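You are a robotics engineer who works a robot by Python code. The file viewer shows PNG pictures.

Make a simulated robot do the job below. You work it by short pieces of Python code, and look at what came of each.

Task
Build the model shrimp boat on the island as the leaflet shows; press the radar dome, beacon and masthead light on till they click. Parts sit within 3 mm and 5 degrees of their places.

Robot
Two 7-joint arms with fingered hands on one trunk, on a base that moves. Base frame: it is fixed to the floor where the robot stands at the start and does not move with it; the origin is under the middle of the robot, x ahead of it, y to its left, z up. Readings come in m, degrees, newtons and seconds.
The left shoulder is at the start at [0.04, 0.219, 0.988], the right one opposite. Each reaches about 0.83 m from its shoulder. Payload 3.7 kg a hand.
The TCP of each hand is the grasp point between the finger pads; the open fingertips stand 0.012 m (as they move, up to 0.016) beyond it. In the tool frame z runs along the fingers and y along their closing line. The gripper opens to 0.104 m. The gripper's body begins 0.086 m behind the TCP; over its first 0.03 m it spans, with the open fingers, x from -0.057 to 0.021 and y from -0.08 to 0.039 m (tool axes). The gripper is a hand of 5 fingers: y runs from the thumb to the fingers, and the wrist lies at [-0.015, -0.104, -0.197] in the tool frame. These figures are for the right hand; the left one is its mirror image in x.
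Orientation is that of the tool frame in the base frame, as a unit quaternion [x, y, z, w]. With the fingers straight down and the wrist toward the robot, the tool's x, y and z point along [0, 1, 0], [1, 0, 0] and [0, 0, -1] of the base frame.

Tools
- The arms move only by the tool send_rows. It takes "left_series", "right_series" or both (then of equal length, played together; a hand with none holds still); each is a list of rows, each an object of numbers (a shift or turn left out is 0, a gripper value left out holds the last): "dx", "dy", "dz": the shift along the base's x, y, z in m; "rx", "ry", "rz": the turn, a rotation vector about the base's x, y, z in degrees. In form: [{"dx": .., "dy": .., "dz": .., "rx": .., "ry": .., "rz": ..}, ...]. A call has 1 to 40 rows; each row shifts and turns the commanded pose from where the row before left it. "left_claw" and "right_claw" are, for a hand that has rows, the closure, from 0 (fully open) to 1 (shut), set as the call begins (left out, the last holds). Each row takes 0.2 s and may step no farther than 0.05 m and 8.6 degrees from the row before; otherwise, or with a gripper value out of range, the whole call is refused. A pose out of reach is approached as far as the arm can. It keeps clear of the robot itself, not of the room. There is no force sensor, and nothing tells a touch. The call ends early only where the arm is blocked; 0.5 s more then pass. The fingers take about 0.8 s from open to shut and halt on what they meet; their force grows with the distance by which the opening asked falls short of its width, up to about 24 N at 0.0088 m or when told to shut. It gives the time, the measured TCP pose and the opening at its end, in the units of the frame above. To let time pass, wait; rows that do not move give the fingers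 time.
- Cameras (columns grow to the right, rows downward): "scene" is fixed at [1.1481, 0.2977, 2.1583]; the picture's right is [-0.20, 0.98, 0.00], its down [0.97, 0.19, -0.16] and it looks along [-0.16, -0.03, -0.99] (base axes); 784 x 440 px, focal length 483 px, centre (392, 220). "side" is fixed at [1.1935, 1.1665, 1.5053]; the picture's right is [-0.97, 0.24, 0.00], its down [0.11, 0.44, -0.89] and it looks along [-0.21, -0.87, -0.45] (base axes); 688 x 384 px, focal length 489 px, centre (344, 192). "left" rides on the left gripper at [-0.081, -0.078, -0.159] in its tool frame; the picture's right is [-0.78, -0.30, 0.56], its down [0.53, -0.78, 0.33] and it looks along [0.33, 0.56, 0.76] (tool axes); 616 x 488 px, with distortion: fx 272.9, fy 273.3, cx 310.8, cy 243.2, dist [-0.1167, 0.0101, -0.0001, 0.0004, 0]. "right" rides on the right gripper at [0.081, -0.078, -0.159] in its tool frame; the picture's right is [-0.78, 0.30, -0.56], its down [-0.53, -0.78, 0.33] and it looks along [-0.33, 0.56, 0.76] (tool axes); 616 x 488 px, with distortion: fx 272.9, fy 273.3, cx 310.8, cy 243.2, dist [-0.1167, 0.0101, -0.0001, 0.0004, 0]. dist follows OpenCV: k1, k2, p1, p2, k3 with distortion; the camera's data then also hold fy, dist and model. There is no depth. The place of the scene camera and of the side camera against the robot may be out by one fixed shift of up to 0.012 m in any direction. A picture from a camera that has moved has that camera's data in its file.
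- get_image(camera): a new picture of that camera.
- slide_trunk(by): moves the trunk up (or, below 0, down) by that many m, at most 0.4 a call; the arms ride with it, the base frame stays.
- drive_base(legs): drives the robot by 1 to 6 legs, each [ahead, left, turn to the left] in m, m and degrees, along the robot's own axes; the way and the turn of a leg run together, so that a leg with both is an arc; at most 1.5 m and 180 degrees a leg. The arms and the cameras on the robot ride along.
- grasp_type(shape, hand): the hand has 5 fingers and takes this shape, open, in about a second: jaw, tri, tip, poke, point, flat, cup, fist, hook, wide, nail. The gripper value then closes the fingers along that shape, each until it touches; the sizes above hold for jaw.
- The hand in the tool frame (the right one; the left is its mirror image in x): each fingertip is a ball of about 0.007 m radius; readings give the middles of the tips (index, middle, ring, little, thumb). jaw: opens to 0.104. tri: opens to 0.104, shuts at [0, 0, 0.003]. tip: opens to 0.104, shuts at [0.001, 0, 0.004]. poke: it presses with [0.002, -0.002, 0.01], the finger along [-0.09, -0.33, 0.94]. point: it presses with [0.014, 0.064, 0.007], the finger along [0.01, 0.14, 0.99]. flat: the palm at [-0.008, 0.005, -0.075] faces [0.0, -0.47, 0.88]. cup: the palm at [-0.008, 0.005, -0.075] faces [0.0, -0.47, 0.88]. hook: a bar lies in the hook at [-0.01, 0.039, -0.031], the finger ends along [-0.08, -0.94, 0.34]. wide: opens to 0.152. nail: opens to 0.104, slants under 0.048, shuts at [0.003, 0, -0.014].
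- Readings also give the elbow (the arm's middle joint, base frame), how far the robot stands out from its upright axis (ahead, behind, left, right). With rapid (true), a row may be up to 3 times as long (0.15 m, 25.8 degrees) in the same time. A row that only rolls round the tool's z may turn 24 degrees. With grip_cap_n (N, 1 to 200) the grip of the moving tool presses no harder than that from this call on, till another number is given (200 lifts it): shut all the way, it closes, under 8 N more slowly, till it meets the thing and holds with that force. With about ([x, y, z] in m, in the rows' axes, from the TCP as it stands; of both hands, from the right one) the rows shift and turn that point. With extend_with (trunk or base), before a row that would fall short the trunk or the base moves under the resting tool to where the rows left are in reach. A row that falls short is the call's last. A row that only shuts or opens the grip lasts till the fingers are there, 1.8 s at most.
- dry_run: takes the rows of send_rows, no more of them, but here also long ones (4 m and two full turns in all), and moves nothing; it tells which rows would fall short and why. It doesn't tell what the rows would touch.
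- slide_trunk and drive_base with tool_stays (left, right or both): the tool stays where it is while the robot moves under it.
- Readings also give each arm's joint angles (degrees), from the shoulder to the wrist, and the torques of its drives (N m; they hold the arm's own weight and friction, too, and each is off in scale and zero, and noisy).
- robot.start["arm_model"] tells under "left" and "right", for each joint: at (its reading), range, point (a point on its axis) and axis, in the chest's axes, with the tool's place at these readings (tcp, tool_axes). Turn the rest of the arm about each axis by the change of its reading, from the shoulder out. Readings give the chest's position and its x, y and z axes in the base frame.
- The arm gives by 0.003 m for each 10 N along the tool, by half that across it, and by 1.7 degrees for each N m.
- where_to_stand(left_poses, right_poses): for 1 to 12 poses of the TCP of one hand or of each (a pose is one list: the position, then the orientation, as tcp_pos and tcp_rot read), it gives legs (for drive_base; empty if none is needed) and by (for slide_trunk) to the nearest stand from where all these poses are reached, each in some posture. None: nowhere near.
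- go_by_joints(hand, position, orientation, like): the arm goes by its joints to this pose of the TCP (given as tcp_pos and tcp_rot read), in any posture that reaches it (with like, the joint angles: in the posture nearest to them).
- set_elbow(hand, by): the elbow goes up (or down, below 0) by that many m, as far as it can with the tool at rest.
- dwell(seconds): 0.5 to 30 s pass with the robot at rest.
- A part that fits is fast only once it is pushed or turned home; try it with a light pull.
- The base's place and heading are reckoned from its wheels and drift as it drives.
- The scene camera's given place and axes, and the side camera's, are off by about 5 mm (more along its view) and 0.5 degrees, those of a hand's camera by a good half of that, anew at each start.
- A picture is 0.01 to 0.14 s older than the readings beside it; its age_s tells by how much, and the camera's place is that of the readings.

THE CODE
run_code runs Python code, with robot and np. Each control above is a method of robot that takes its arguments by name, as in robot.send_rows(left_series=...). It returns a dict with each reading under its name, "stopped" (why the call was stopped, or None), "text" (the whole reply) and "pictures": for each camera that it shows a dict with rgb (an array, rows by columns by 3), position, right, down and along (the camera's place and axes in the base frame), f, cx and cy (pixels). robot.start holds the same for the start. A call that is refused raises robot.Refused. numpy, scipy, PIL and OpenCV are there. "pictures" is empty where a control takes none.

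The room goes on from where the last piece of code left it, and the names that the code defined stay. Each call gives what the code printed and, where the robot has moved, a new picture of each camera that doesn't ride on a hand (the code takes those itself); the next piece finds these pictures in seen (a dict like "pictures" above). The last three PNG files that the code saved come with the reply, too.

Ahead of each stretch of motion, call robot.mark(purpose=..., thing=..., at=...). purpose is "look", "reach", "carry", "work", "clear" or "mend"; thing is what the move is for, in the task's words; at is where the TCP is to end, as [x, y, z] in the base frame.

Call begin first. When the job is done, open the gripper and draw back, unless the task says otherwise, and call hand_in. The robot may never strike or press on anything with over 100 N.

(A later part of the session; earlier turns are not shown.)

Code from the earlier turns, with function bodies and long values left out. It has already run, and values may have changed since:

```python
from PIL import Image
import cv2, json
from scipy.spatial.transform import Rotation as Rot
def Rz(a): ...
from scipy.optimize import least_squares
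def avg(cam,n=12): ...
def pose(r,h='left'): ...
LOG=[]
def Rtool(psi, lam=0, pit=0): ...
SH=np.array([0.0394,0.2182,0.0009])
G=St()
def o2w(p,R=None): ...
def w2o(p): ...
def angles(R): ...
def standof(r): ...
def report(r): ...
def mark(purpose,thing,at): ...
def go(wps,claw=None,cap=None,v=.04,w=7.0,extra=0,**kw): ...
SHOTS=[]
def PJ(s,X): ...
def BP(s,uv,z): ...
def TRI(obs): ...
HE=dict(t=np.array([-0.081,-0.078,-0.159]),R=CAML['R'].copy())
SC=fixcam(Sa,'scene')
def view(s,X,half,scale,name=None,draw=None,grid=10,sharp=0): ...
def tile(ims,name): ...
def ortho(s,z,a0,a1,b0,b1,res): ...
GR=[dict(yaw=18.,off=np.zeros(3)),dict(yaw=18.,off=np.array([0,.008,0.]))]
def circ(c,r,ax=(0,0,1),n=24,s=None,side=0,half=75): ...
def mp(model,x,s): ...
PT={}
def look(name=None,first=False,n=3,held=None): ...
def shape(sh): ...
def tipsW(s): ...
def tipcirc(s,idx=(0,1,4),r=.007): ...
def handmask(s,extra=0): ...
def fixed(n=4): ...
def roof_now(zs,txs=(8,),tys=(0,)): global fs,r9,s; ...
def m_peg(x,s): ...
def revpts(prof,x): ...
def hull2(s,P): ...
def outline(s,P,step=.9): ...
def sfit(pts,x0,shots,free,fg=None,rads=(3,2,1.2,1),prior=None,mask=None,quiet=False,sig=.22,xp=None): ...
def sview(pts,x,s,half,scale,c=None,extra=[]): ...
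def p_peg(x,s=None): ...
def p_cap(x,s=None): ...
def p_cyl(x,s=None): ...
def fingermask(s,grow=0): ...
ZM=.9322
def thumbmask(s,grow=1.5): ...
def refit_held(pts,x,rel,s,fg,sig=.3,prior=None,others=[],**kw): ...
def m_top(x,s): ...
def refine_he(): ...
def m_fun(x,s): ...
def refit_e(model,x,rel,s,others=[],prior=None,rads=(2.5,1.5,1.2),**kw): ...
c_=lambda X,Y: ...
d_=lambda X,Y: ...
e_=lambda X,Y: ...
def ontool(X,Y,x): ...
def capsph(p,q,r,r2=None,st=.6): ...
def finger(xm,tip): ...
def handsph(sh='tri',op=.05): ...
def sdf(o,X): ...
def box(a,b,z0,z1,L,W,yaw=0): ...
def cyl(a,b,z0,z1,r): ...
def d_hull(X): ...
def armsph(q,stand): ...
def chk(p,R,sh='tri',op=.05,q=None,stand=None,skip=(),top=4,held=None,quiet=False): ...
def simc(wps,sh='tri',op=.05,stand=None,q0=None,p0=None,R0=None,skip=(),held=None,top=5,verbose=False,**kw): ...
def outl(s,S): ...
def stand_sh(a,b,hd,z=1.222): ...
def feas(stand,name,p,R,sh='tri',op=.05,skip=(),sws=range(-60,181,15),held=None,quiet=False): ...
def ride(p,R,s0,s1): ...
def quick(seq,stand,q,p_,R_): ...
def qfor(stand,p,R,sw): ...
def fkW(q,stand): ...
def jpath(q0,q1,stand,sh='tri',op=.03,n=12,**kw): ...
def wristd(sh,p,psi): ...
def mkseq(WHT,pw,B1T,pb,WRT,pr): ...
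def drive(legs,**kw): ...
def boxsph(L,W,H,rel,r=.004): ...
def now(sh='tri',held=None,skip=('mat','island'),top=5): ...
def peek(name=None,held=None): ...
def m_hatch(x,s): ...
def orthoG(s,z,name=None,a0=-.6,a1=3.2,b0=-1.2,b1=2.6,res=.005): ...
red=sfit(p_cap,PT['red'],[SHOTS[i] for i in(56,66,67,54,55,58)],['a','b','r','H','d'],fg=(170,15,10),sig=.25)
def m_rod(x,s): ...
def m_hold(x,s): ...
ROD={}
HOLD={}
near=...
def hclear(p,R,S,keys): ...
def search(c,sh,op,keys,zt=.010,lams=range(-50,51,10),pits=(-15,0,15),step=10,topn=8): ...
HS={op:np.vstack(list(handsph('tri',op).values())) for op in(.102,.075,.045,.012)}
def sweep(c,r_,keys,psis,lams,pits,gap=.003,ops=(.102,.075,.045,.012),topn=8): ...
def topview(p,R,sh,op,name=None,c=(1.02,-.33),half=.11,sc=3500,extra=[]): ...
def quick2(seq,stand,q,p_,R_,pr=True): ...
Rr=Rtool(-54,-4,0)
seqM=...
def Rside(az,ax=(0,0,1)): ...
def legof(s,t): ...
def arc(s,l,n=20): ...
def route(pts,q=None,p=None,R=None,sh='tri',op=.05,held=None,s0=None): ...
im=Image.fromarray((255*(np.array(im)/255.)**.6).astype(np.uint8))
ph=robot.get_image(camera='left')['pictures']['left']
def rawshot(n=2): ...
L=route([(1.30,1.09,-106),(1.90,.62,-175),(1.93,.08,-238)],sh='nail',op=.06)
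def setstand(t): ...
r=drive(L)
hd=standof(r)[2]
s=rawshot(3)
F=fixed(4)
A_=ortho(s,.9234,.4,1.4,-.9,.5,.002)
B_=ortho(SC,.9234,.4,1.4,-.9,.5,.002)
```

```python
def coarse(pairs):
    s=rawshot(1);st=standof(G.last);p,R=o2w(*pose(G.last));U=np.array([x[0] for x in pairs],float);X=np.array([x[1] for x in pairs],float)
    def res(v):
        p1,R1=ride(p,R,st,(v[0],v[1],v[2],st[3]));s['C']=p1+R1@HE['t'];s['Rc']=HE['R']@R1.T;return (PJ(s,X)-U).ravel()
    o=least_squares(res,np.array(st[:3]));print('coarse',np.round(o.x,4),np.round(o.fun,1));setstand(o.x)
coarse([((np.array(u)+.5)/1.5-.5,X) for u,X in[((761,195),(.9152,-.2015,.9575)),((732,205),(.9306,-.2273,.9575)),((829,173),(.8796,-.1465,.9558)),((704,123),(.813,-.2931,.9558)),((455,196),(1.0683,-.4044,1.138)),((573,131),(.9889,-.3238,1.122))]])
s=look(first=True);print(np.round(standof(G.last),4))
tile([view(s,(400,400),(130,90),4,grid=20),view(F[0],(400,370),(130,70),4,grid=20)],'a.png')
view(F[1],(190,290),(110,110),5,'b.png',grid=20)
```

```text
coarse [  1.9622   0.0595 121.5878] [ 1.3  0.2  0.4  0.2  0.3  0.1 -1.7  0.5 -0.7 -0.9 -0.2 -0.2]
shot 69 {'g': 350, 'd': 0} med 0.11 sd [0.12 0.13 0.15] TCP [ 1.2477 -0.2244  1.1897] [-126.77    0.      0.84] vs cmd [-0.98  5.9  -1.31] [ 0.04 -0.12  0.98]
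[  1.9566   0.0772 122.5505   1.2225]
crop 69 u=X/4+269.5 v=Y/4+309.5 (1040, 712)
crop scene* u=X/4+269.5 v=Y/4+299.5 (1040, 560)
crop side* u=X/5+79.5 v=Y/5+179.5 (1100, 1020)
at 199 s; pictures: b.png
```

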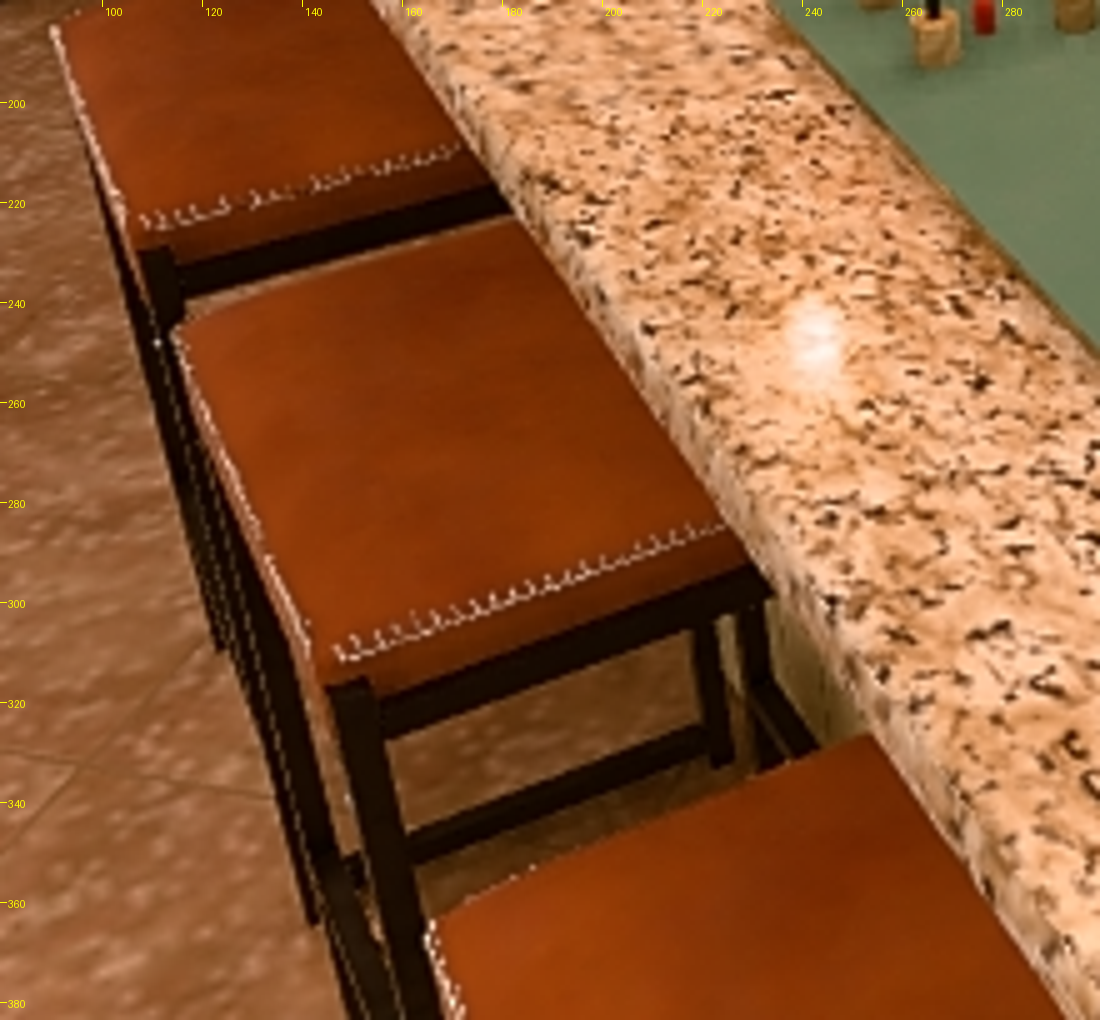

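```python
print(TRI([(s,(433.5,414)),(F[1],(164.5,365.5)),(F[0],(361.5,375))]))
st0=standof(G.last);stM=(1.705,-.115,102,st0[3]);print(Rz(102).as_matrix()@SH+[1.705,-.115,0])
pM,RM=np.array([1.03,-.22,1.23]),Rtool(-75,0,0)
p1,R1=ride(pM,RM,stM,st0);qB=qfor(st0,p1,R1,-62);print(np.round(p1,3),angles(R1),np.round(qB))
jpath(G.last['left_joint angles'],qB,st0,'nail',.06)
seqM[0]=('red',[([1.005,-.28,1.15],Rr),([1.008,-.305,1.0],None),([1.008,-.305,.945],None)])
quick2(seqM,stM,qB,pM,RM)
```

```text
(array([ 1.4107, -0.1831,  0.6284]), [[-1.9, 0.5], [1.2, 0.2], [1.3, -0.4]])
[ 1.4834 -0.1218  0.0009]
[ 1.361 -0.258  1.23 ] [-54.45   0.     0.  ] [ 132.   30.   74.   75. -161.  -81.   74.]
0.00 [ 1.256 -0.221  1.193] [-126.78   -0.04    0.96] [ 1.62 -0.21  1.42] out2/index 172.7 out1/index 211.1
0.08 [ 1.191 -0.183  1.239] [-137.29   -7.28   13.5 ] [ 1.59 -0.23  1.38] out2/index 180.6 out1/index 237.3
0.17 [ 1.146 -0.153  1.32 ] [-138.83  -18.34   28.12] [ 1.57 -0.24  1.34] out2/index 250.3 mast/index 288.5
0.25 [ 1.136 -0.152  1.42 ] [-127.63  -36.39   40.23] [ 1.54 -0.23  1.3 ] lamp/index 279.2 out2/thumb 328.8
0.33 [ 1.159 -0.192  1.509] [-104.47  -60.89   42.89] [ 1.51 -0.21  1.27] lamp/index 272.7 island/upper 373.3
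0.42 [ 1.207 -0.265  1.558] [-82.36 -78.91  33.68] [ 1.49 -0.18  1.25] lamp/index 303.9 island/upper 341.9
0.50 [ 1.26  -0.35   1.549] [-67.73 -83.45  18.49] [ 1.47 -0.15  1.24] island/upper 322.1 lamp/thumb 339.5
0.58 [ 1.304 -0.415  1.487] [-57.14 -77.21   3.51] [ 1.45 -0.11  1.24] island/upper 316.0 lamp/thumb 383.3
0.67 [ 1.332 -0.441  1.397] [-48.   -63.24  -7.21] [ 1.44 -0.07  1.26] island/upper 324.5 out1/thumb 350.8
0.75 [ 1.347 -0.423  1.307] [-41.07 -44.98 -11.63] [ 1.44 -0.03  1.28] out1/thumb 301.7 out2/thumb 309.4
0.83 [ 1.353 -0.373  1.244] [-39.17 -26.6  -10.38] [1.45 0.01 1.32] out2/thumb 274.6 out1/thumb 279.5
0.92 [ 1.358 -0.312  1.218] [-43.93 -11.18  -5.9 ] [1.47 0.04 1.36] out2/thumb 270.7 out1/thumb 292.6
1.00 [ 1.361 -0.258  1.23 ] [-54.48  -0.11  -0.09] [1.5  0.06 1.4 ] out2/thumb 293.2 island/thumb 315.6
  red        [ 109.   59.  108.   69. -156.  -62.  105.] sw  -56 margin   3 (J5) dmax 0.533 mast 72
  red put    [ 122.   20.  132.   63. -169.  -33.   35.] sw  -30 margin  -7 (J5) dmax 0.540 mast 84
  wh         [ 148.   54.  104.   87. -172.   -3.   26.] sw  -20 margin -11 (J5) dmax 0.550 mast 106
  wh put     [ 119.   17.  132.   57. -168.  -39.   40.] sw  -34 margin -11 (J5) dmax 0.555 mast 112
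  wr         [ 109.   69.  128.   42. -173.  -33.   51.] sw  -34 margin  -9 (J5) dmax 0.584 fs 81
  wr put     [ 118.   17.  132.   57. -168.  -39.   40.] sw  -34 margin  -8 (J5) dmax 0.580 fs 95
at 199 s; pictures: none, as the robot has not moved
```

```python
for psi,sw in[(-75,-85),(-75,-95),(-130,-60)]:
    pM,RM=np.array([1.03,-.22,1.22]),Rtool(psi,0,0)
    p1,R1=ride(pM,RM,stM,st0);qB=qfor(st0,p1,R1,sw);print(psi,sw,np.round(qB));quick2(seqM,stM,qB,pM,RM)
```

```text
-75 -85 [ 116.   35.   64.   76. -141.  -87.   61.]
  red        [  91.   55.  107.   69. -136.  -69.   95.] sw  -75 margin  23 (J5) dmax 0.533 mast 72
  red put    [ 112.   14.  115.   63. -133.  -39.   16.] sw  -54 margin  24 (J5) dmax 0.540 mast 84
  wh         [ 144.   53.  105.   87. -133.   -5.  -11.] sw  -24 margin  25 (J1) dmax 0.550 mast 106
  wh put     [ 109.   11.  112.   57. -134.  -45.   23.] sw  -59 margin  26 (J1) dmax 0.555 mast 112
  wr         [  91.   64.  121.   42. -138.  -37.   37.] sw  -59 margin  26 (J5) dmax 0.584 fs 73
  wr put     [ 108.   11.  112.   57. -133.  -45.   23.] sw  -59 margin  27 (J5) dmax 0.580 fs 89
-75 -95 [ 109.   38.   60.   76. -134.  -91.   57.]
  red        [  83.   54.  106.   69. -128.  -72.   92.] sw  -83 margin  21 (J6) dmax 0.533 mast 72
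  red put    [ 106.   12.  105.   63. -118.  -45.    9.] sw  -67 margin  29 (J2) dmax 0.540 mast 84
  wh         [ 135.   52.  106.   87. -105.  -10.  -33.] sw  -32 margin  34 (J2) dmax 0.550 mast 106
  wh put     [ 103.    9.  102.   57. -119.  -50.   18.] sw  -72 margin  32 (J2) dmax 0.555 mast 112
  wr         [  83.   62.  117.   42. -124.  -40.   32.] sw  -71 margin  30 (J3) dmax 0.584 fs 69
  wr put     [ 103.    9.  101.   57. -119.  -50.   18.] sw  -72 margin  32 (J2) dmax 0.580 fs 84
-130 -60 [ 133.   20.   70.  100. -131.  -49.    3.]
  red        [  88.   55.  107.   69. -134.  -70.   94.] sw  -77 margin  23 (J6) dmax 0.534 mast 72
  red put    [ 110.   13.  112.   63. -129.  -40.   14.] sw  -57 margin  27 (J5) dmax 0.540 mast 84
  wh         [ 143.   53.  105.   87. -126.   -5.  -17.] sw  -25 margin  27 (J1) dmax 0.550 mast 106
  wh put     [ 107.   10.  109.   57. -129.  -46.   22.] sw  -63 margin  28 (J1) dmax 0.555 mast 112
  wr         [  89.   64.  120.   42. -134.  -38.   35.] sw  -63 margin  27 (J3) dmax 0.584 fs 72
  wr put     [ 107.   10.  109.   57. -129.  -46.   22.] sw  -63 margin  31 (J5) dmax 0.580 fs 87
at 199 s; pictures: none, as the robot has not moved
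```

```python
pM,RM=np.array([1.025,-.23,1.21]),Rtool(-75,0,0)
p1,R1=ride(pM,RM,stM,st0);qB=qfor(st0,p1,R1,-92)
def byjoints(p,R,like):
    quat=Rot.from_matrix(Rz(G.yaw).as_matrix()@R).as_quat()
    r=robot.go_by_joints(hand='left',position=[float(v) for v in w2o(p)],orientation=[float(v) for v in quat],like=[float(v) for v in like]);LOG.append(r);G.last=r;G.p,G.R=np.array(p,float),R.copy();report(r);print(r['text'][:300]);return r
mark('reach','red light',p1)
r=byjoints(p1,R1,qB)
print(r['stands out'],r['trunk travel left (down, up)'])
```

```text
t 205.1 stop None tcp [ 1.3596 -0.2686  1.2096] [-54.44   0.36   0.05] err [-0.6  0.6 -0.4] w 0.0604 J [107.4, 39.3, 60.0, 77.4, -131.5, -90.8, 54.6] sw -97 d 0.501 leaf 0.723 stand [  1.957   0.077 122.55    1.222]
time_s: 205.1
left_tcp_pos: [1.3321, 0.1163, 1.2096]
left_tcp_rot: [0.898, 0.441, 0.003, -0.001]
left_gripper_width: 0.0604
left_shape: nail
left_fingertips: [[0.0001, 0.0368, -0.0035], [0.0093, -0.0042, -0.0477], [0.0245, -0.0069, -0.0552], [0.0368, -0.0076, -0.0617], [-0.0008, -0.0378, -0.0062]]
l
[0.501, 0.299, 0.729, 0.495] [-0.46, 0.012]
at 205 s; pictures: scene, side
```

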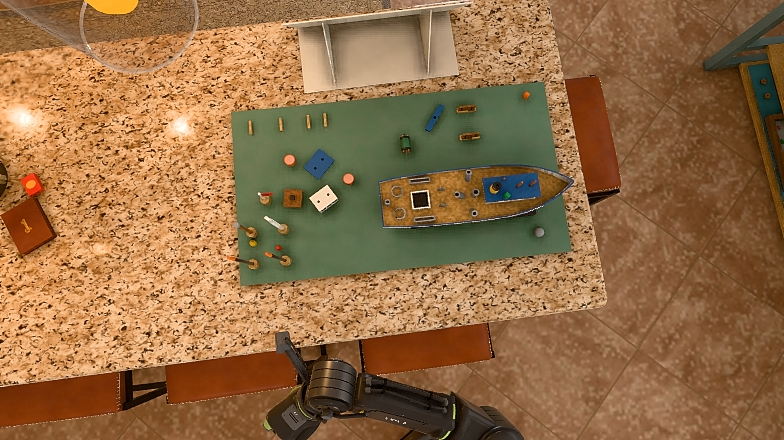

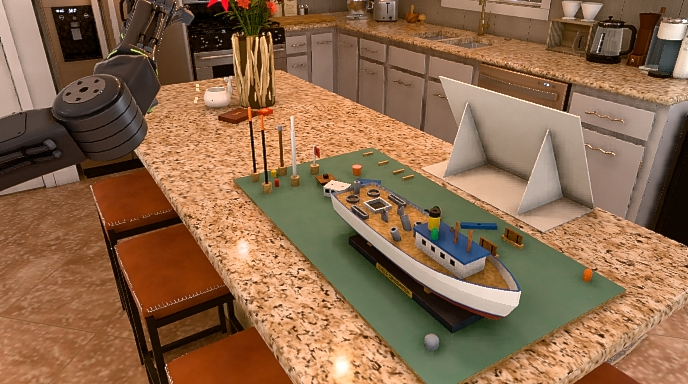

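```python
def goto(t,sh=None,op=None,held=None,via=()):
    s0=standof(G.last);t=(t[0],t[1],s0[2]+(t[2]-s0[2]+180)%360-180)
    L=route(list(via)+[t],sh=sh or G.last['left_shape'],op=op or G.last['left_gripper_width'],held=held)
    r=drive(L);st=standof(r);k=np.array(t[:2])-st[:2];setstand((st[0]+k[0]*.9,st[1]+k[1]*.9,st[2]));return r
r=goto((1.702,-.115,102))
r=shape('tri')
s=look('l.png',first=True);print(np.round(standof(G.last),4))
```

```text
[ -0.082   0.31  -20.55 ] base centre to st1 0.272 | arm ('out2', 'index') 81 hand ends [ 1.02 -0.23  1.21]
drive t 208.1 None 
t 208.1 stop None tcp [ 1.0308 -0.2218  1.2101] [-75.32   0.11   0.03] err [0. 0. 0.] w 0.0604 J [107.2, 39.1, 60.0, 77.9, -131.3, -90.5, 54.5] sw -97 d 0.500 leaf 0.451 stand [  1.711  -0.112 101.95    1.222]
tri 0.0972 [[-0.0084, 0.0558, 0.0041], [0.009, 0.0537, 0.0054], [0.0245, -0.0069, -0.0552], [0.0368, -0.0076, -0.0617], [-0.0005, -0.058, 0.0016]]
shot 70 {'g': 456, 'd': 0} med 0.13 sd [0.21 0.16 0.1 ] TCP [ 1.0218 -0.2297  1.2106] [-75.11   0.04   0.05] vs cmd [-1.33 -5.62  0.46] [-0.04  0.06  0.2 ]
[  1.7007  -0.1177 102.128    1.2202]
at 209 s; pictures: scene, side, l.png
```

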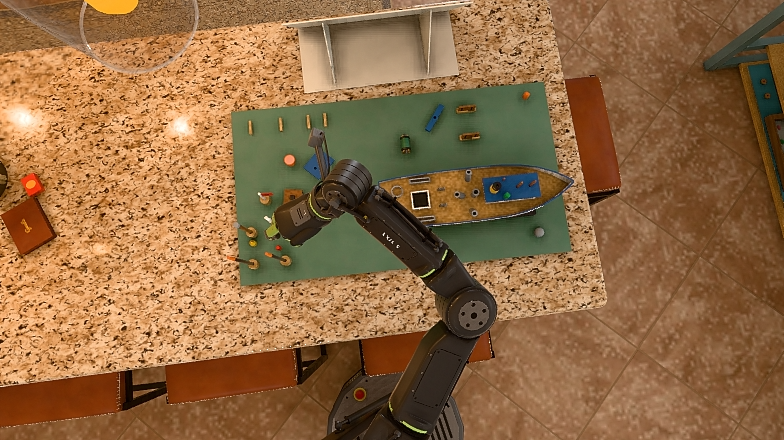

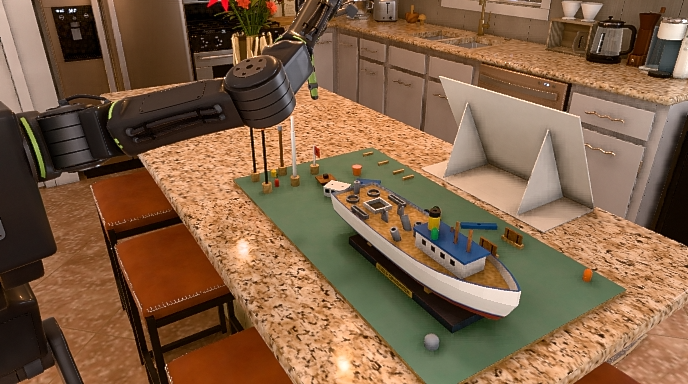

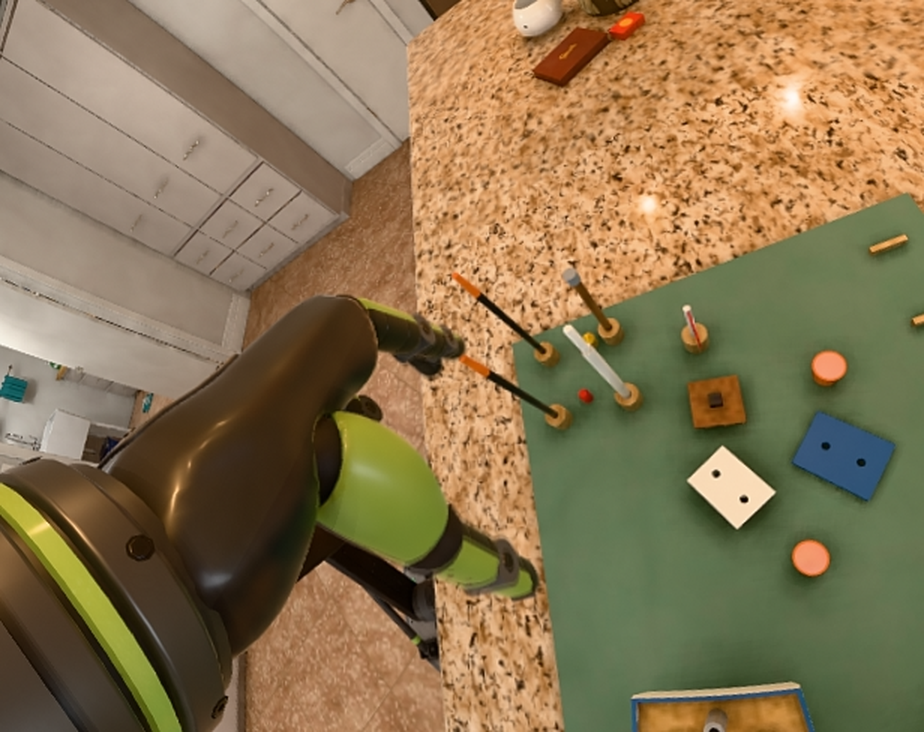

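```python
s=SHOTS[-1];s['em']=handmask(s)
keys=near+['yellow'];out=[]
for psi in range(-62,-43,2):
    for lam in range(-12,3,2):
        R=Rtool(psi,lam,1.0);u=np.array([np.cos(np.radians(psi)),np.sin(np.radians(psi)),0]);back=np.sqrt(.017**2-.0085**2)
        tipm=np.array([red['a'],red['b'],ZM+.0095+.0085*abs(np.sin(np.radians(lam)))])+u*back;p=tipm-R@[0,.058,.003]
        c1=min(hclear(p-u*t+[0,0,.02],R,HS[.102],keys) for t in(0,.015,.03,.045));c2=hclear(p,R,HS[.102],keys)
        c3=min(hclear(p+np.array([0,1,0])*t,R,HS[o],keys) for o,t in((.075,.002),(.045,.005),(.012,.008)))
        out.append((round(1e3*min(c1,c2,c3),1),psi,lam,round(c1*1e3,1),round(c2*1e3,1),round(c3*1e3,1),np.round(p,4).tolist()))
out.sort(reverse=True)
for x in out[:8]: print(x)
```

```text
(np.float64(4.1), -62, 0, np.float64(4.1), np.float64(4.1), np.float64(5.3), [1.0142, -0.3028, 0.9437])
(np.float64(3.3), -60, -6, np.float64(3.3), np.float64(3.9), np.float64(5.3), [1.013, -0.3034, 0.9446])
(np.float64(3.2), -60, 0, np.float64(3.2), np.float64(5.3), np.float64(6.5), [1.0128, -0.3035, 0.9437])
(np.float64(3.2), -60, -2, np.float64(3.2), np.float64(4.3), np.float64(5.8), [1.0129, -0.3035, 0.944])
(np.float64(3.2), -60, -4, np.float64(3.2), np.float64(3.8), np.float64(5.5), [1.013, -0.3034, 0.9443])
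(np.float64(3.0), -62, -2, np.float64(3.0), np.float64(3.0), np.float64(4.5), [1.0142, -0.3027, 0.944])
(np.float64(2.9), -62, 2, np.float64(2.9), np.float64(3.3), np.float64(4.1), [1.0141, -0.3028, 0.944])
(np.float64(2.8), -60, -8, np.float64(2.8), np.float64(2.8), np.float64(2.9), [1.0131, -0.3034, 0.9449])
at 209 s; pictures: none, as the robot has not moved
```

```python
def best_entry(psi,lam,pit=1.0,gap=.004,pr=False):
    R=Rtool(psi,lam,pit);u=np.array([np.cos(np.radians(psi)),np.sin(np.radians(psi)),0]);back=np.sqrt((.013+gap)**2-.0085**2)
    tipm=np.array([red['a'],red['b'],ZM+.0095+.0085*abs(np.sin(np.radians(lam)))])+u*back;p=tipm-R@[0,.058,.003]
    das=np.arange(-.004,.03,.002);path=[]
    for db in np.arange(0,.061,.01):
        c=[hclear(p+[da,db,.02],R,HS[.102],['mast','out2','h_mast','h_out2']) for da in das];i=int(np.argmax(c));path.append((round(db*1e3),round(das[i]*1e3),round(c[i]*1e3,1)))
    return p,R,round(hclear(p,R,HS[.102],keys)*1e3,1),path
for psi,lam in[(-58,-4),(-54,-4),(-54,-8),(-50,-6),(-50,-10),(-46,-8),(-42,-10)]:
    p,R,c,path=best_entry(psi,lam);print(psi,lam,np.round(p,4),c,path);chk(p,R,'tri',.102,skip=('mat','island','red'))
```

```text
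-58 -4 [ 1.0117 -0.3042  0.9443] 5.2 [(0, -4, np.float64(7.7)), (10, -4, np.float64(8.3)), (20, -4, np.float64(4.7)), (30, -4, np.float64(3.4)), (40, -4, np.float64(7.8)), (50, -4, np.float64(15.2)), (60, -4, np.float64(23.2))]
out2/ring 5.2 mast/palm 11.6 h_out2/middle 11.9 wh/thumb 27.0
-54 -4 [ 1.0092 -0.3059  0.9443] 7.8 [(0, 0, np.float64(7.8)), (10, -4, np.float64(7.7)), (20, -4, np.float64(3.5)), (30, -4, np.float64(3.2)), (40, -4, np.float64(8.4)), (50, -4, np.float64(16.2)), (60, -4, np.float64(23.9))]
out2/ring 7.8 mast/palm 8.7 h_out2/middle 10.3 wh/thumb 26.4
-54 -8 [ 1.0093 -0.3058  0.9449] 3.4 [(0, -4, np.float64(7.2)), (10, -4, np.float64(3.9)), (20, -4, np.float64(0.6)), (30, -4, np.float64(1.6)), (40, -4, np.float64(8.1)), (50, -4, np.float64(16.2)), (60, -4, np.float64(23.9))]
out2/middle 3.4 h_out2/middle 9.3 mast/palm 16.1 wh/thumb 26.4
-50 -6 [ 1.0068 -0.3077  0.9446] 5.9 [(0, -2, np.float64(7.7)), (10, -4, np.float64(5.1)), (20, -4, np.float64(1.1)), (30, -4, np.float64(2.6)), (40, -4, np.float64(9.2)), (50, -4, np.float64(16.8)), (60, -4, np.float64(24.6))]
out2/middle 5.9 h_out2/middle 8.3 mast/palm 9.5 hatch/thumb 26.8
-50 -10 [ 1.0069 -0.3076  0.9451] 1.5 [(0, -4, np.float64(5.2)), (10, -4, np.float64(1.7)), (20, -4, np.float64(-1.4)), (30, -4, np.float64(1.8)), (40, -4, np.float64(9.5)), (50, -4, np.float64(16.8)), (60, -4, np.float64(24.5))]
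out2/middle 1.5 h_out2/middle 7.3 mast/palm 16.9 hatch/thumb 26.7
-46 -8 [ 1.0046 -0.3097  0.9449] 3.8 [(0, -4, np.float64(7.2)), (10, -4, np.float64(2.7)), (20, -4, np.float64(-0.6)), (30, -4, np.float64(3.0)), (40, -4, np.float64(10.4)), (50, -4, np.float64(17.4)), (60, -4, np.float64(24.4))]
out2/middle 3.8 h_out2/middle 6.2 mast/palm 10.3 hatch/thumb 20.3
-42 -10 [ 1.0025 -0.3118  0.9451] 1.6 [(0, -4, np.float64(5.1)), (10, -4, np.float64(0.4)), (20, -4, np.float64(-1.4)), (30, -4, np.float64(4.2)), (40, -4, np.float64(10.9)), (50, -4, np.float64(17.5)), (60, -4, np.float64(24.6))]
out2/middle 1.6 h_out2/middle 4.2 mast/palm 11.0 hatch/thumb 14.5
at 209 s; pictures: none, as the robot has not moved
```

```python
pr_,Rr,c,_=best_entry(-54,-4)
wps=[(np.r_[pr_[:2],1.165],Rr)]
simc(wps+[(pr_+[0,0,.1],None),(pr_,None)],op=.102,skip=('mat','island','red'))
mark('reach','red light',pr_)
r=go(wps,claw=0);print(r['left_fingertips'])
s=look('l.png');s['em']=handmask(s)
tile([view(s,[1.03,-.34,1.05],(110,90),4,draw=[np.vstack([mp(m_rod,ROD[k],s) for k in ROD]),np.vstack([mp(m_hold,HOLD[k],s) for k in ROD]),tipcirc(s),outline(s,p_cap(red))[0]],grid=20)],'a.png')
```

```text
rows 10 margin [62. 65. 41. 64. 33. 21. 81.] dmax 0.532 end q [  82.   53.  106.   70. -127.  -73.   91.] sw -85 | out2/ring@6 7.8 mast/palm@7 8.7 h_out2/middle@9 10.3 wh/thumb@9 26.4 h_out1/index@9 31.7
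t 210.8 stop None tcp [ 1.0093 -0.306   1.1636] [-53.66  -4.25   1.08] err [ 0.2 -0.1 -1.4] w 0.0976 J [103.2, 53.9, 63.2, 68.0, -128.2, -94.9, 74.3] sw -99 d 0.528 leaf 0.384 stand [  1.701  -0.118 102.128   1.221]
[[-0.0076, 0.0584, 0.0033], [0.0096, 0.0593, 0.004], [0.0245, -0.0069, -0.0552], [0.0368, -0.0076, -0.0617], [-0.0003, -0.0597, 0.0007]]
shot 71 {'g': 383, 'd': 0} med 0.09 sd [0.24 0.16 0.19] TCP [ 1.0094 -0.3061  1.1644] [-53.72  -4.21   1.13] vs cmd [ 0.2  -0.25 -0.55] [-0.23  0.09  0.21]
crop 71 u=X/4+246.5 v=Y/4+198.5 (880, 720)
at 211 s; pictures: scene, side, l.png, a.png
```

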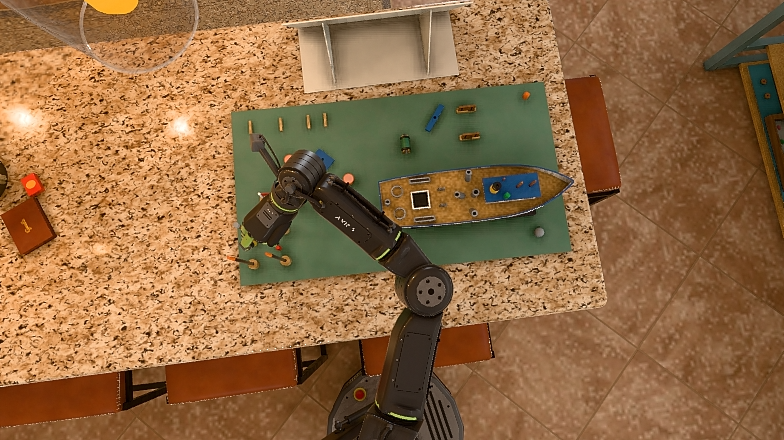

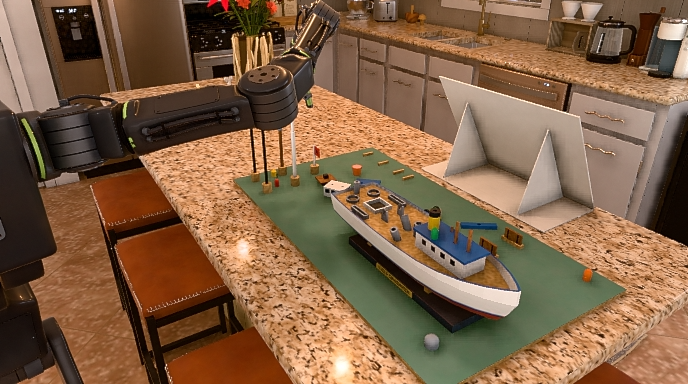

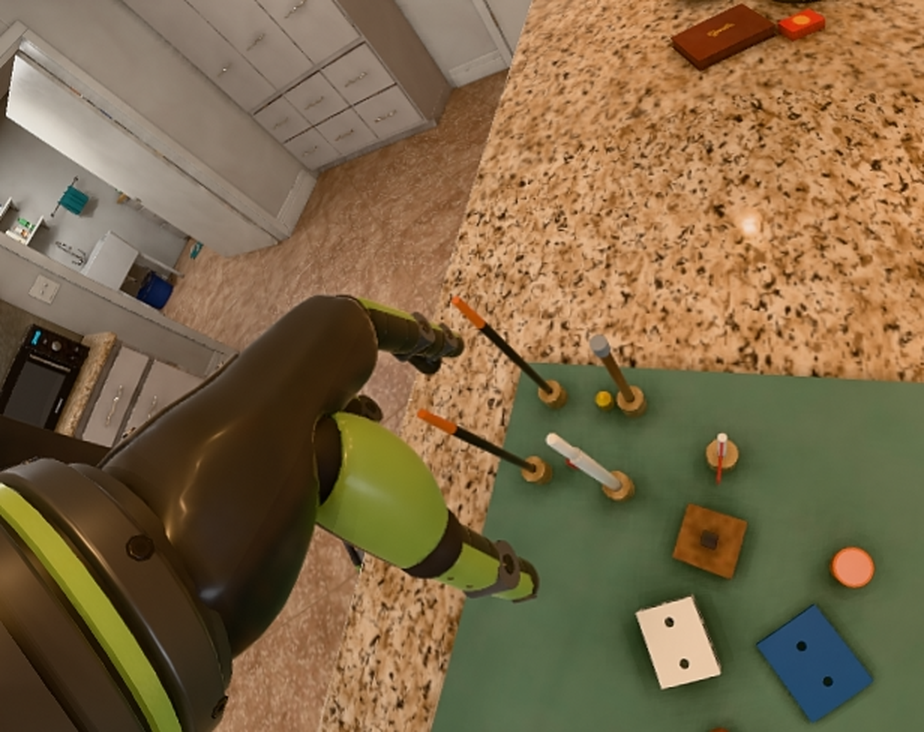

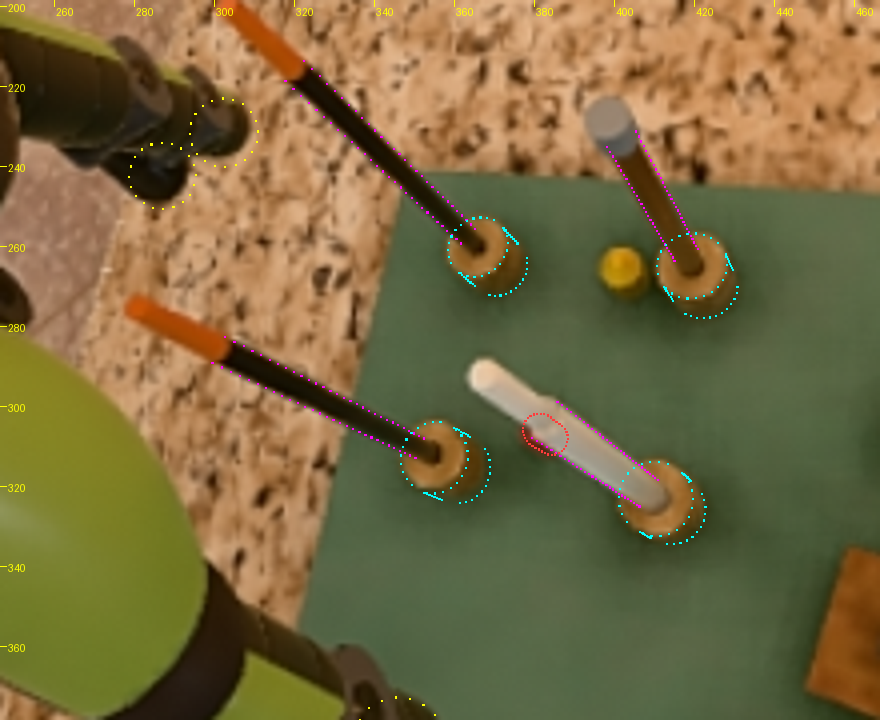

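```python
r=go([(np.r_[pr_[:2],1.045],Rr)],v=.022)
s=look('l.png');s['em']=handmask(s);now(skip=('mat','island','red'))
F=fixed(3)
tile([view(s,[1.03,-.33,1.05],(110,100),4,draw=[np.vstack([mp(m_rod,ROD[k],s) for k in ROD]),tipcirc(s),outline(s,p_cap(red))[0]],grid=20),view(F[1],[1.03,-.33,1.08],(45,57),7),view(F[0],[1.03,-.33,1.1],(35,35),7)],'a.png')
```

```text
t 215.3 stop None tcp [ 1.0083 -0.3064  1.0448] [-53.78  -3.84   1.04] err [-0.8 -0.5 -0.2] w 0.0976 J [93.0, 51.8, 86.2, 73.9, -128.0, -81.3, 81.9] sw -90 d 0.512 leaf 0.350 stand [  1.701  -0.118 102.112   1.218]
shot 72 {'g': 339, 'd': 0} med 0.07 sd [0.16 0.09 0.15] TCP [ 1.0089 -0.3072  1.0445] [-53.82  -3.87   0.9 ] vs cmd [-0.26 -1.31 -0.5 ] [ 0.16 -0.05  0.11]
out2/ring 6.9 mast/palm 16.3 out1/index 38.1 boomcap/index 53.0 boom/index 54.0
crop 72 u=X/4+184.5 v=Y/4+161.5 (880, 800)
crop side* u=X/7+230.5 v=Y/7+76.5 (630, 798)
crop scene* u=X/7+230.5 v=Y/7+201.5 (490, 490)
at 218 s; pictures: scene, side, l.png
```

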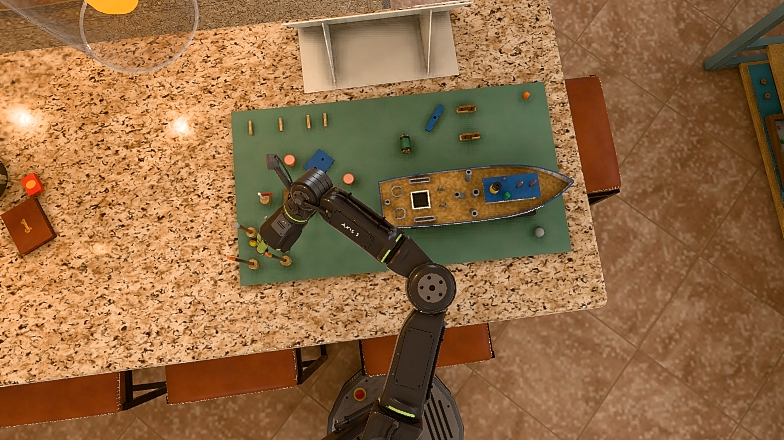

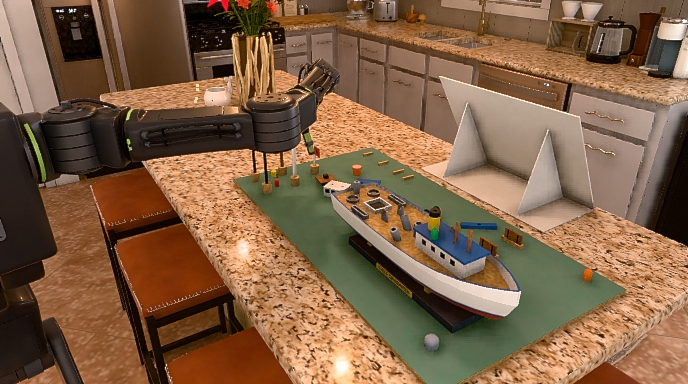

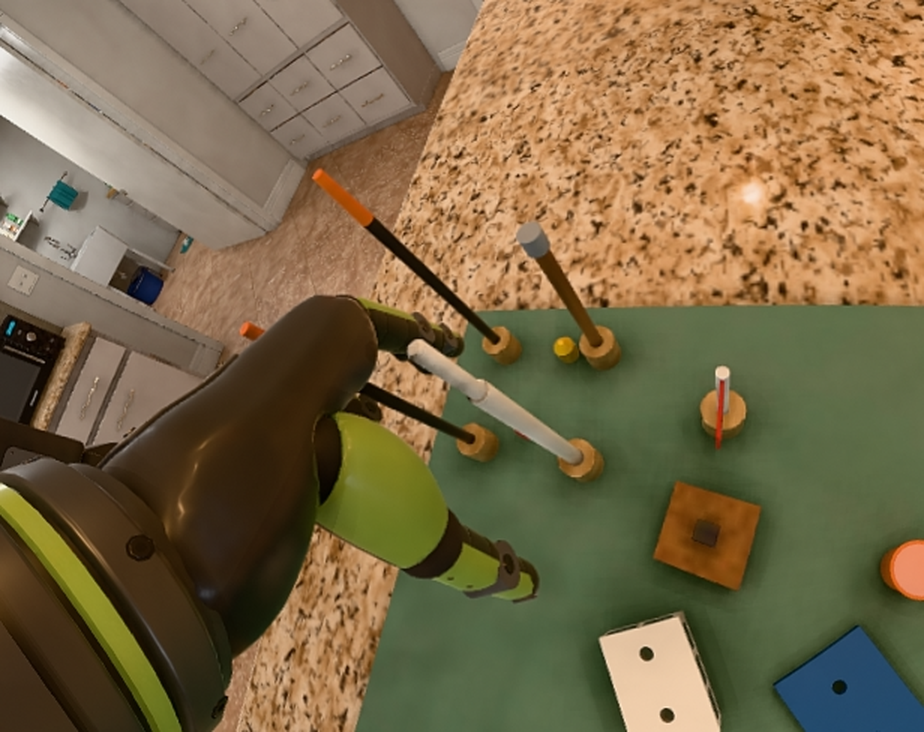

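```python
r=go([(np.r_[pr_[:2],.972],Rr)],v=.018)
s=look('l.png');s['em']=handmask(s);now(skip=('mat','island'))
print(np.round(tipsW(s)[[0,1,4]],4),red['a'],red['b'])
F=fixed(3)
tile([view(s,[1.03,-.33,1.0],(110,100),4,draw=[np.vstack([mp(m_rod,ROD[k],s) for k in ROD]),tipcirc(s),outline(s,p_cap(red))[0]],grid=20),view(F[1],[1.03,-.33,1.02],(40,57),6),view(F[0],[1.03,-.33,1.05],(35,35),7)],'a.png')
```

```text
t 221.7 stop None tcp [ 1.0095 -0.3062  0.972 ] [-54.19  -3.79   0.95] err [ 0.3 -0.3  0. ] w 0.0976 J [85.3, 52.0, 100.2, 73.4, -126.9, -74.0, 87.2] sw -86 d 0.513 leaf 0.348 stand [  1.701  -0.118 102.114   1.221]
shot 73 {'g': 251, 'd': 0} med 0.07 sd [0.14 0.09 0.15] TCP [ 1.0092 -0.3067  0.9715] [-54.3   -3.84   1.  ] vs cmd [ 0.02 -0.78 -0.47] [ 0.09 -0.13 -0.37]
out2/ring 6.9 mast/palm 7.9 red/middle 11.3 h_out2/middle 15.2 wh/thumb 33.3
[[ 1.0369 -0.3587  0.9698]
 [ 1.0514 -0.3494  0.9679]
 [ 0.9741 -0.2584  0.9698]] 1.0345043358479615 -0.3410138404758339
crop 73 u=X/4+166.5 v=Y/4+150.5 (880, 800)
crop side* u=X/6+236.5 v=Y/6+98.5 (480, 684)
crop scene* u=X/7+235.5 v=Y/7+204.5 (490, 490)
at 224 s; pictures: scene, side, l.png, a.png
```

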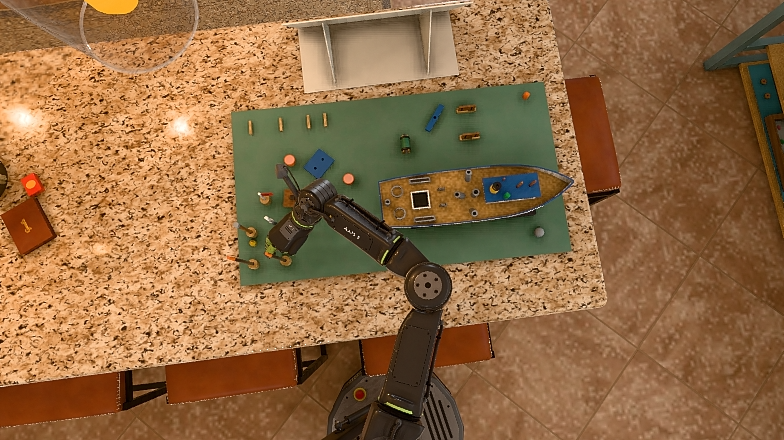

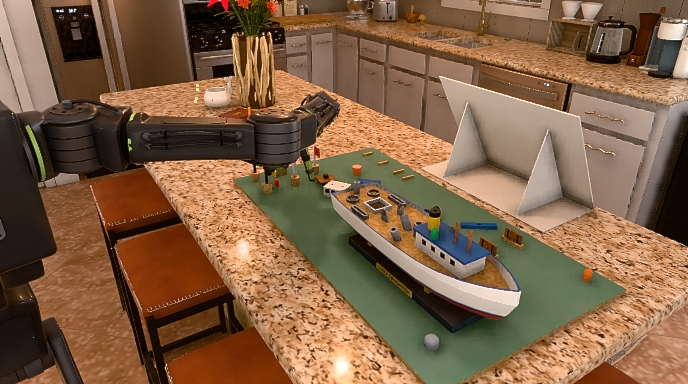

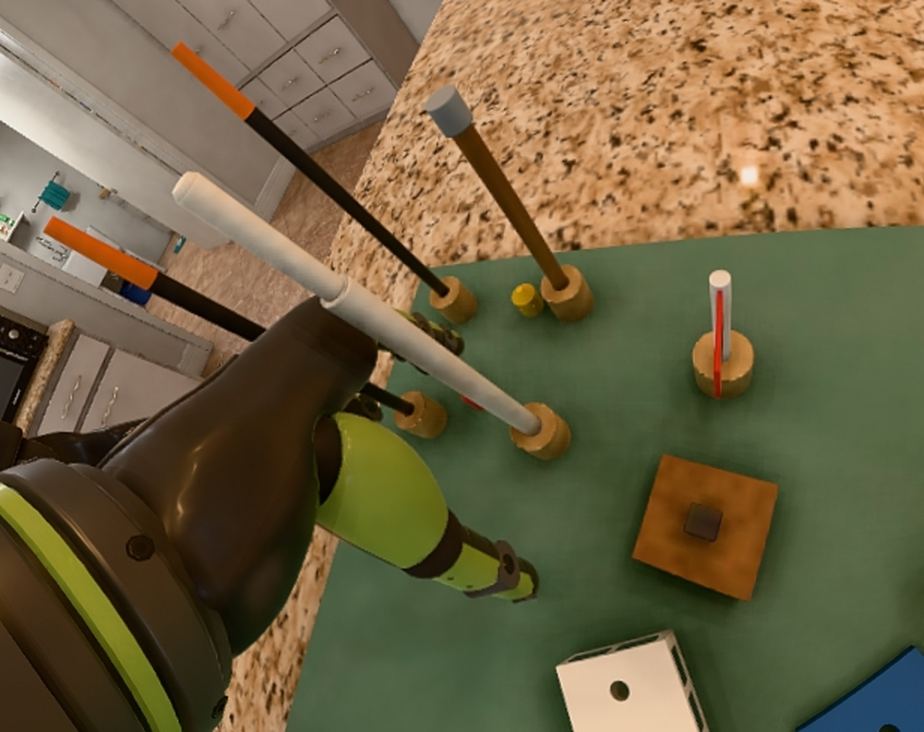

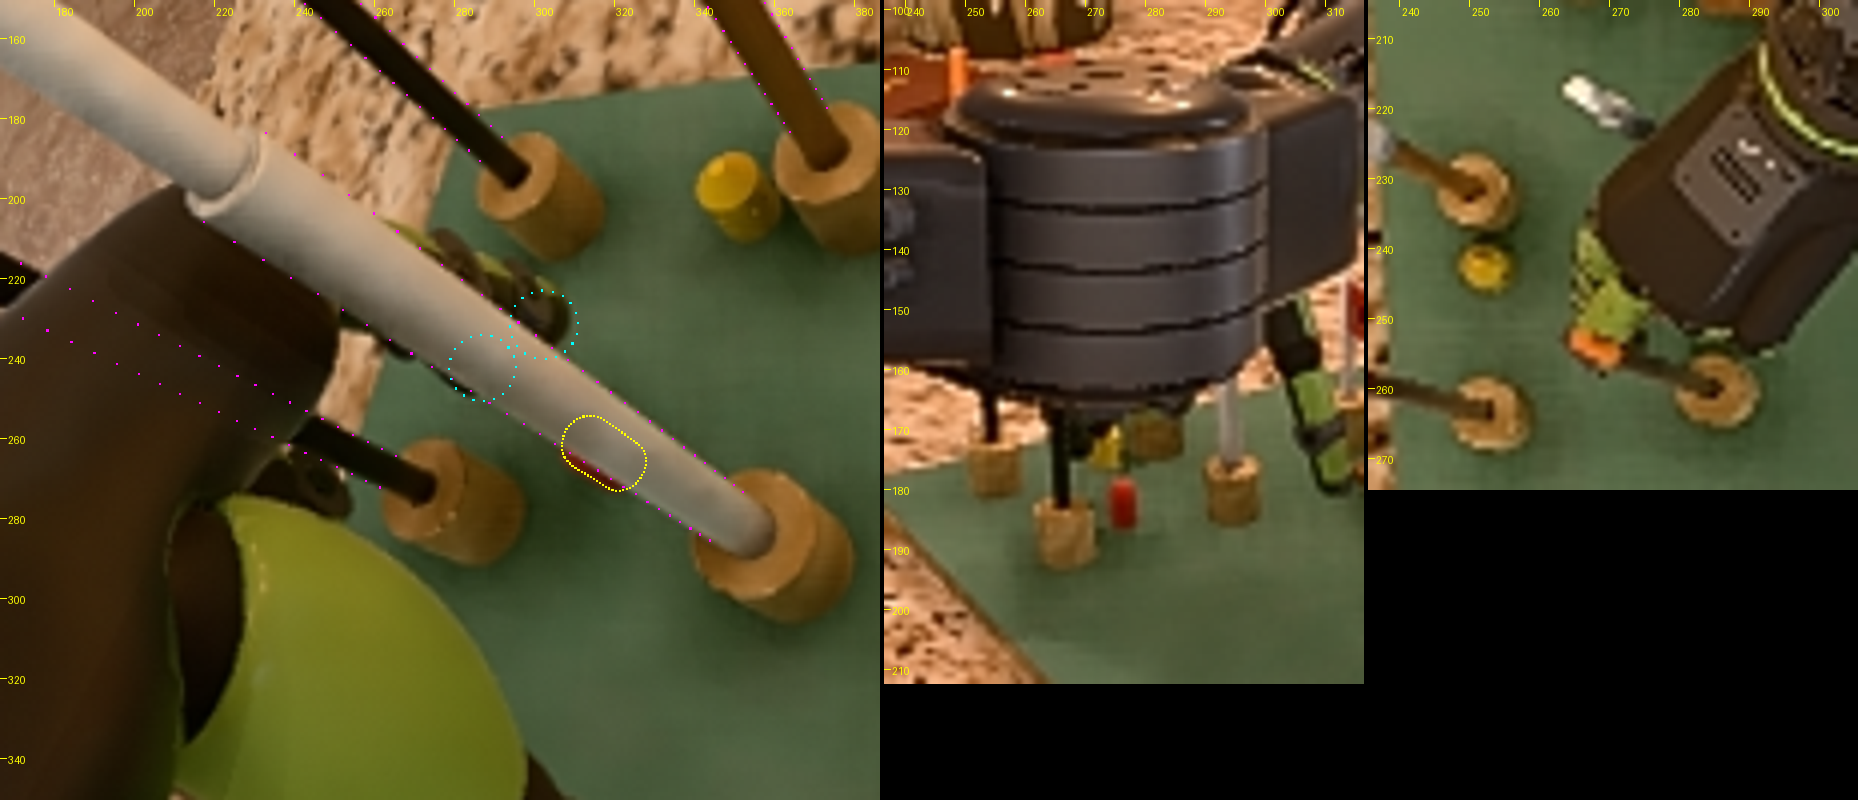

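```python
ims=[];ts=[]
for i in range(8):
    r_=robot.get_image(camera='left');ims.append(r_['pictures']['left']['rgb'].astype(np.float32));ts.append((r_.get('time_s'),r_.get('left_gripper_width')))
print(ts)
sd_=np.std([cv2.GaussianBlur(x,(0,0),1.2).mean(2) for x in ims],axis=0)
ims=[robot.get_image(camera='scene')['pictures']['scene']['rgb'].astype(np.float32) for i in range(8)]
sd2=np.std([cv2.GaussianBlur(x,(0,0),1.2).mean(2) for x in ims],axis=0)
tile([Image.fromarray(np.clip(sd_*40,0,255).astype(np.uint8)),Image.fromarray(np.clip(sd2*40,0,255).astype(np.uint8))],'a.png')
```

```text
[(None, None), (None, None), (None, None), (None, None), (None, None), (None, None), (None, None), (None, None)]
at 228 s; pictures: a.png
```

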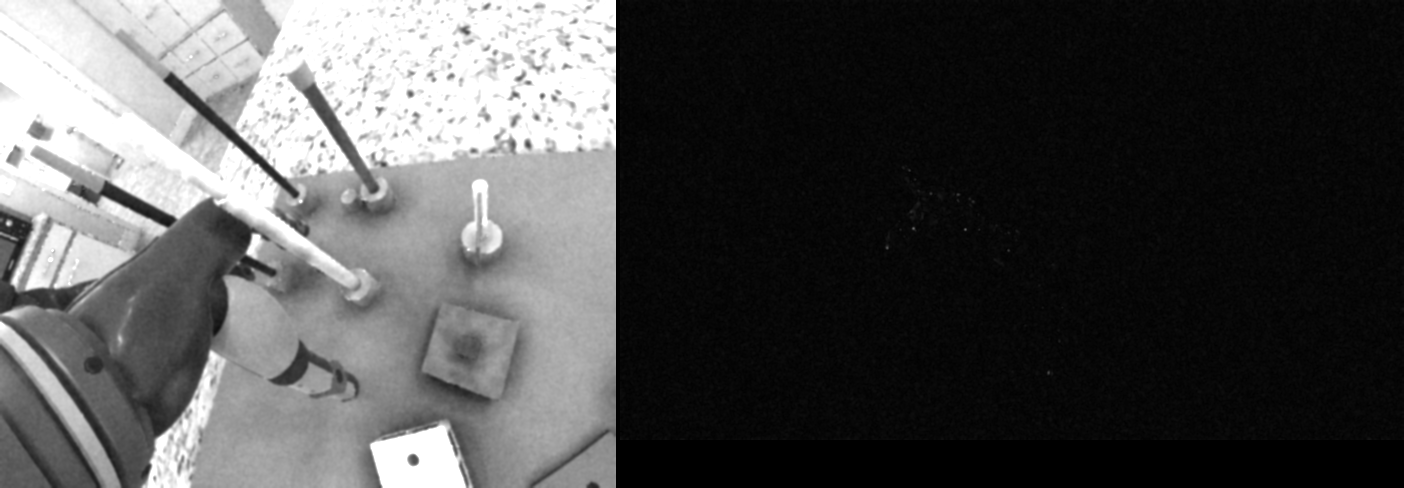

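```python
p1=np.r_[pr_[:2]+[0,.0002],.9452]
r=go([(p1,Rr)],v=.01)
p2=p1+[.0005,.008,0];R2=Rtool(-56,-1,1.3)
for t,o in((0,.102),(.3,.075),(.6,.045),(1,.012)): chk(p1+(p2-p1)*t,Rtool(-54-2*t,-4+3*t,1),'tri',o,skip=('mat','island','red'),top=3)
```

```text
t 231.2 stop None tcp [ 1.0103 -0.3053  0.9449] [-53.79  -4.15   0.88] err [ 1.2  0.4 -0.3] w 0.0976 J [81.9, 52.2, 105.1, 72.2, -126.2, -72.2, 89.8] sw -86 d 0.517 leaf 0.350 stand [  1.701  -0.118 102.103   1.221]
out2/ring 7.9 mast/palm 8.8 h_out2/middle 10.3
h_out2/middle 6.5 mast/palm 8.8 out2/middle 9.1
h_out2/middle 8.4 mast/palm 8.4 out2/middle 10.7
h_mast/index 4.4 mast/palm 7.8 out2/ring 13.0
at 231 s; pictures: scene, side
```

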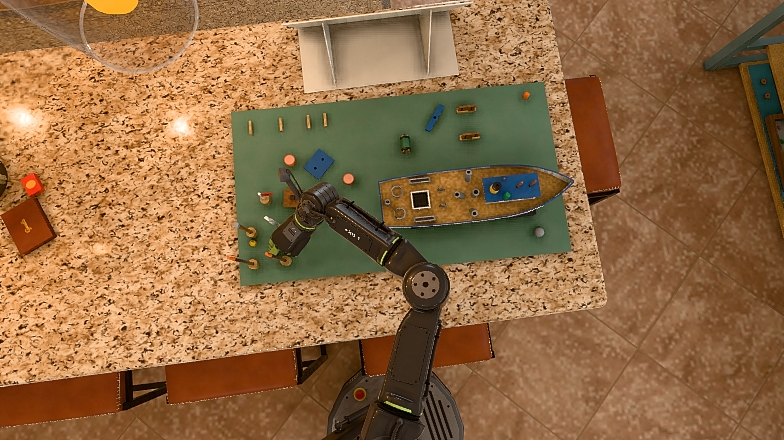

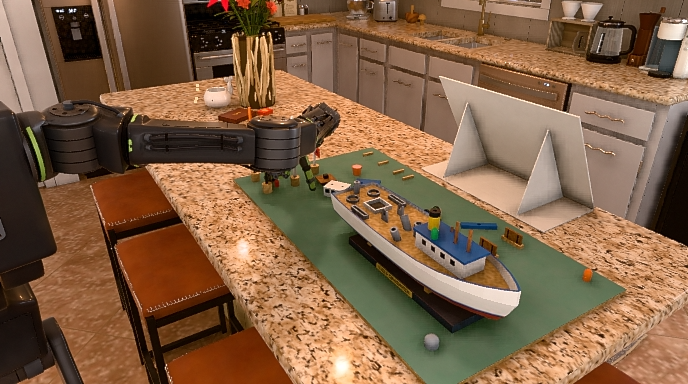

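```python
p2=p1+[.002,.010,0];R2=Rtool(-56,-1,1.3)
r=go([(p2,R2)],claw=1,cap=3,v=.002,extra=3);print(r['left_fingertips'])
s=look('l.png');s['em']=thumbmask(s)
x0=dict(PT['red'],a=G.p[0],b=G.p[1],tx=0,ty=0)
view(s,G.p,(50,50),8,'a.png',draw=[outline(s,p_cap(x0))[0],tipcirc(s)])
```

```text
t 235.7 stop None tcp [ 1.0121 -0.2957  0.9457] [-55.91  -1.15   1.36] err [ 1.  -0.   0.5] w 0.0321 J [82.4, 51.9, 104.7, 71.4, -127.1, -74.0, 87.5] sw -85 d 0.519 leaf 0.346 stand [  1.701  -0.118 102.103   1.221]
[[-0.0094, 0.0204, 0.0037], [0.0095, 0.0226, 0.0039], [0.0245, -0.0069, -0.0552], [0.0368, -0.0076, -0.0617], [0.0002, -0.0257, 0.0034]]
shot 74 {'g': 266, 'd': 0} med 0.08 sd [0.15 0.09 0.15] TCP [ 1.0115 -0.2963  0.9461] [-55.88  -1.24   1.3 ] vs cmd [ 0.3  -0.59  0.91] [-0.13  0.2   0.1 ]
crop 74 u=X/8+263.5 v=Y/8+247.5 (800, 800)
at 236 s; pictures: scene, side, l.png, a.png
```

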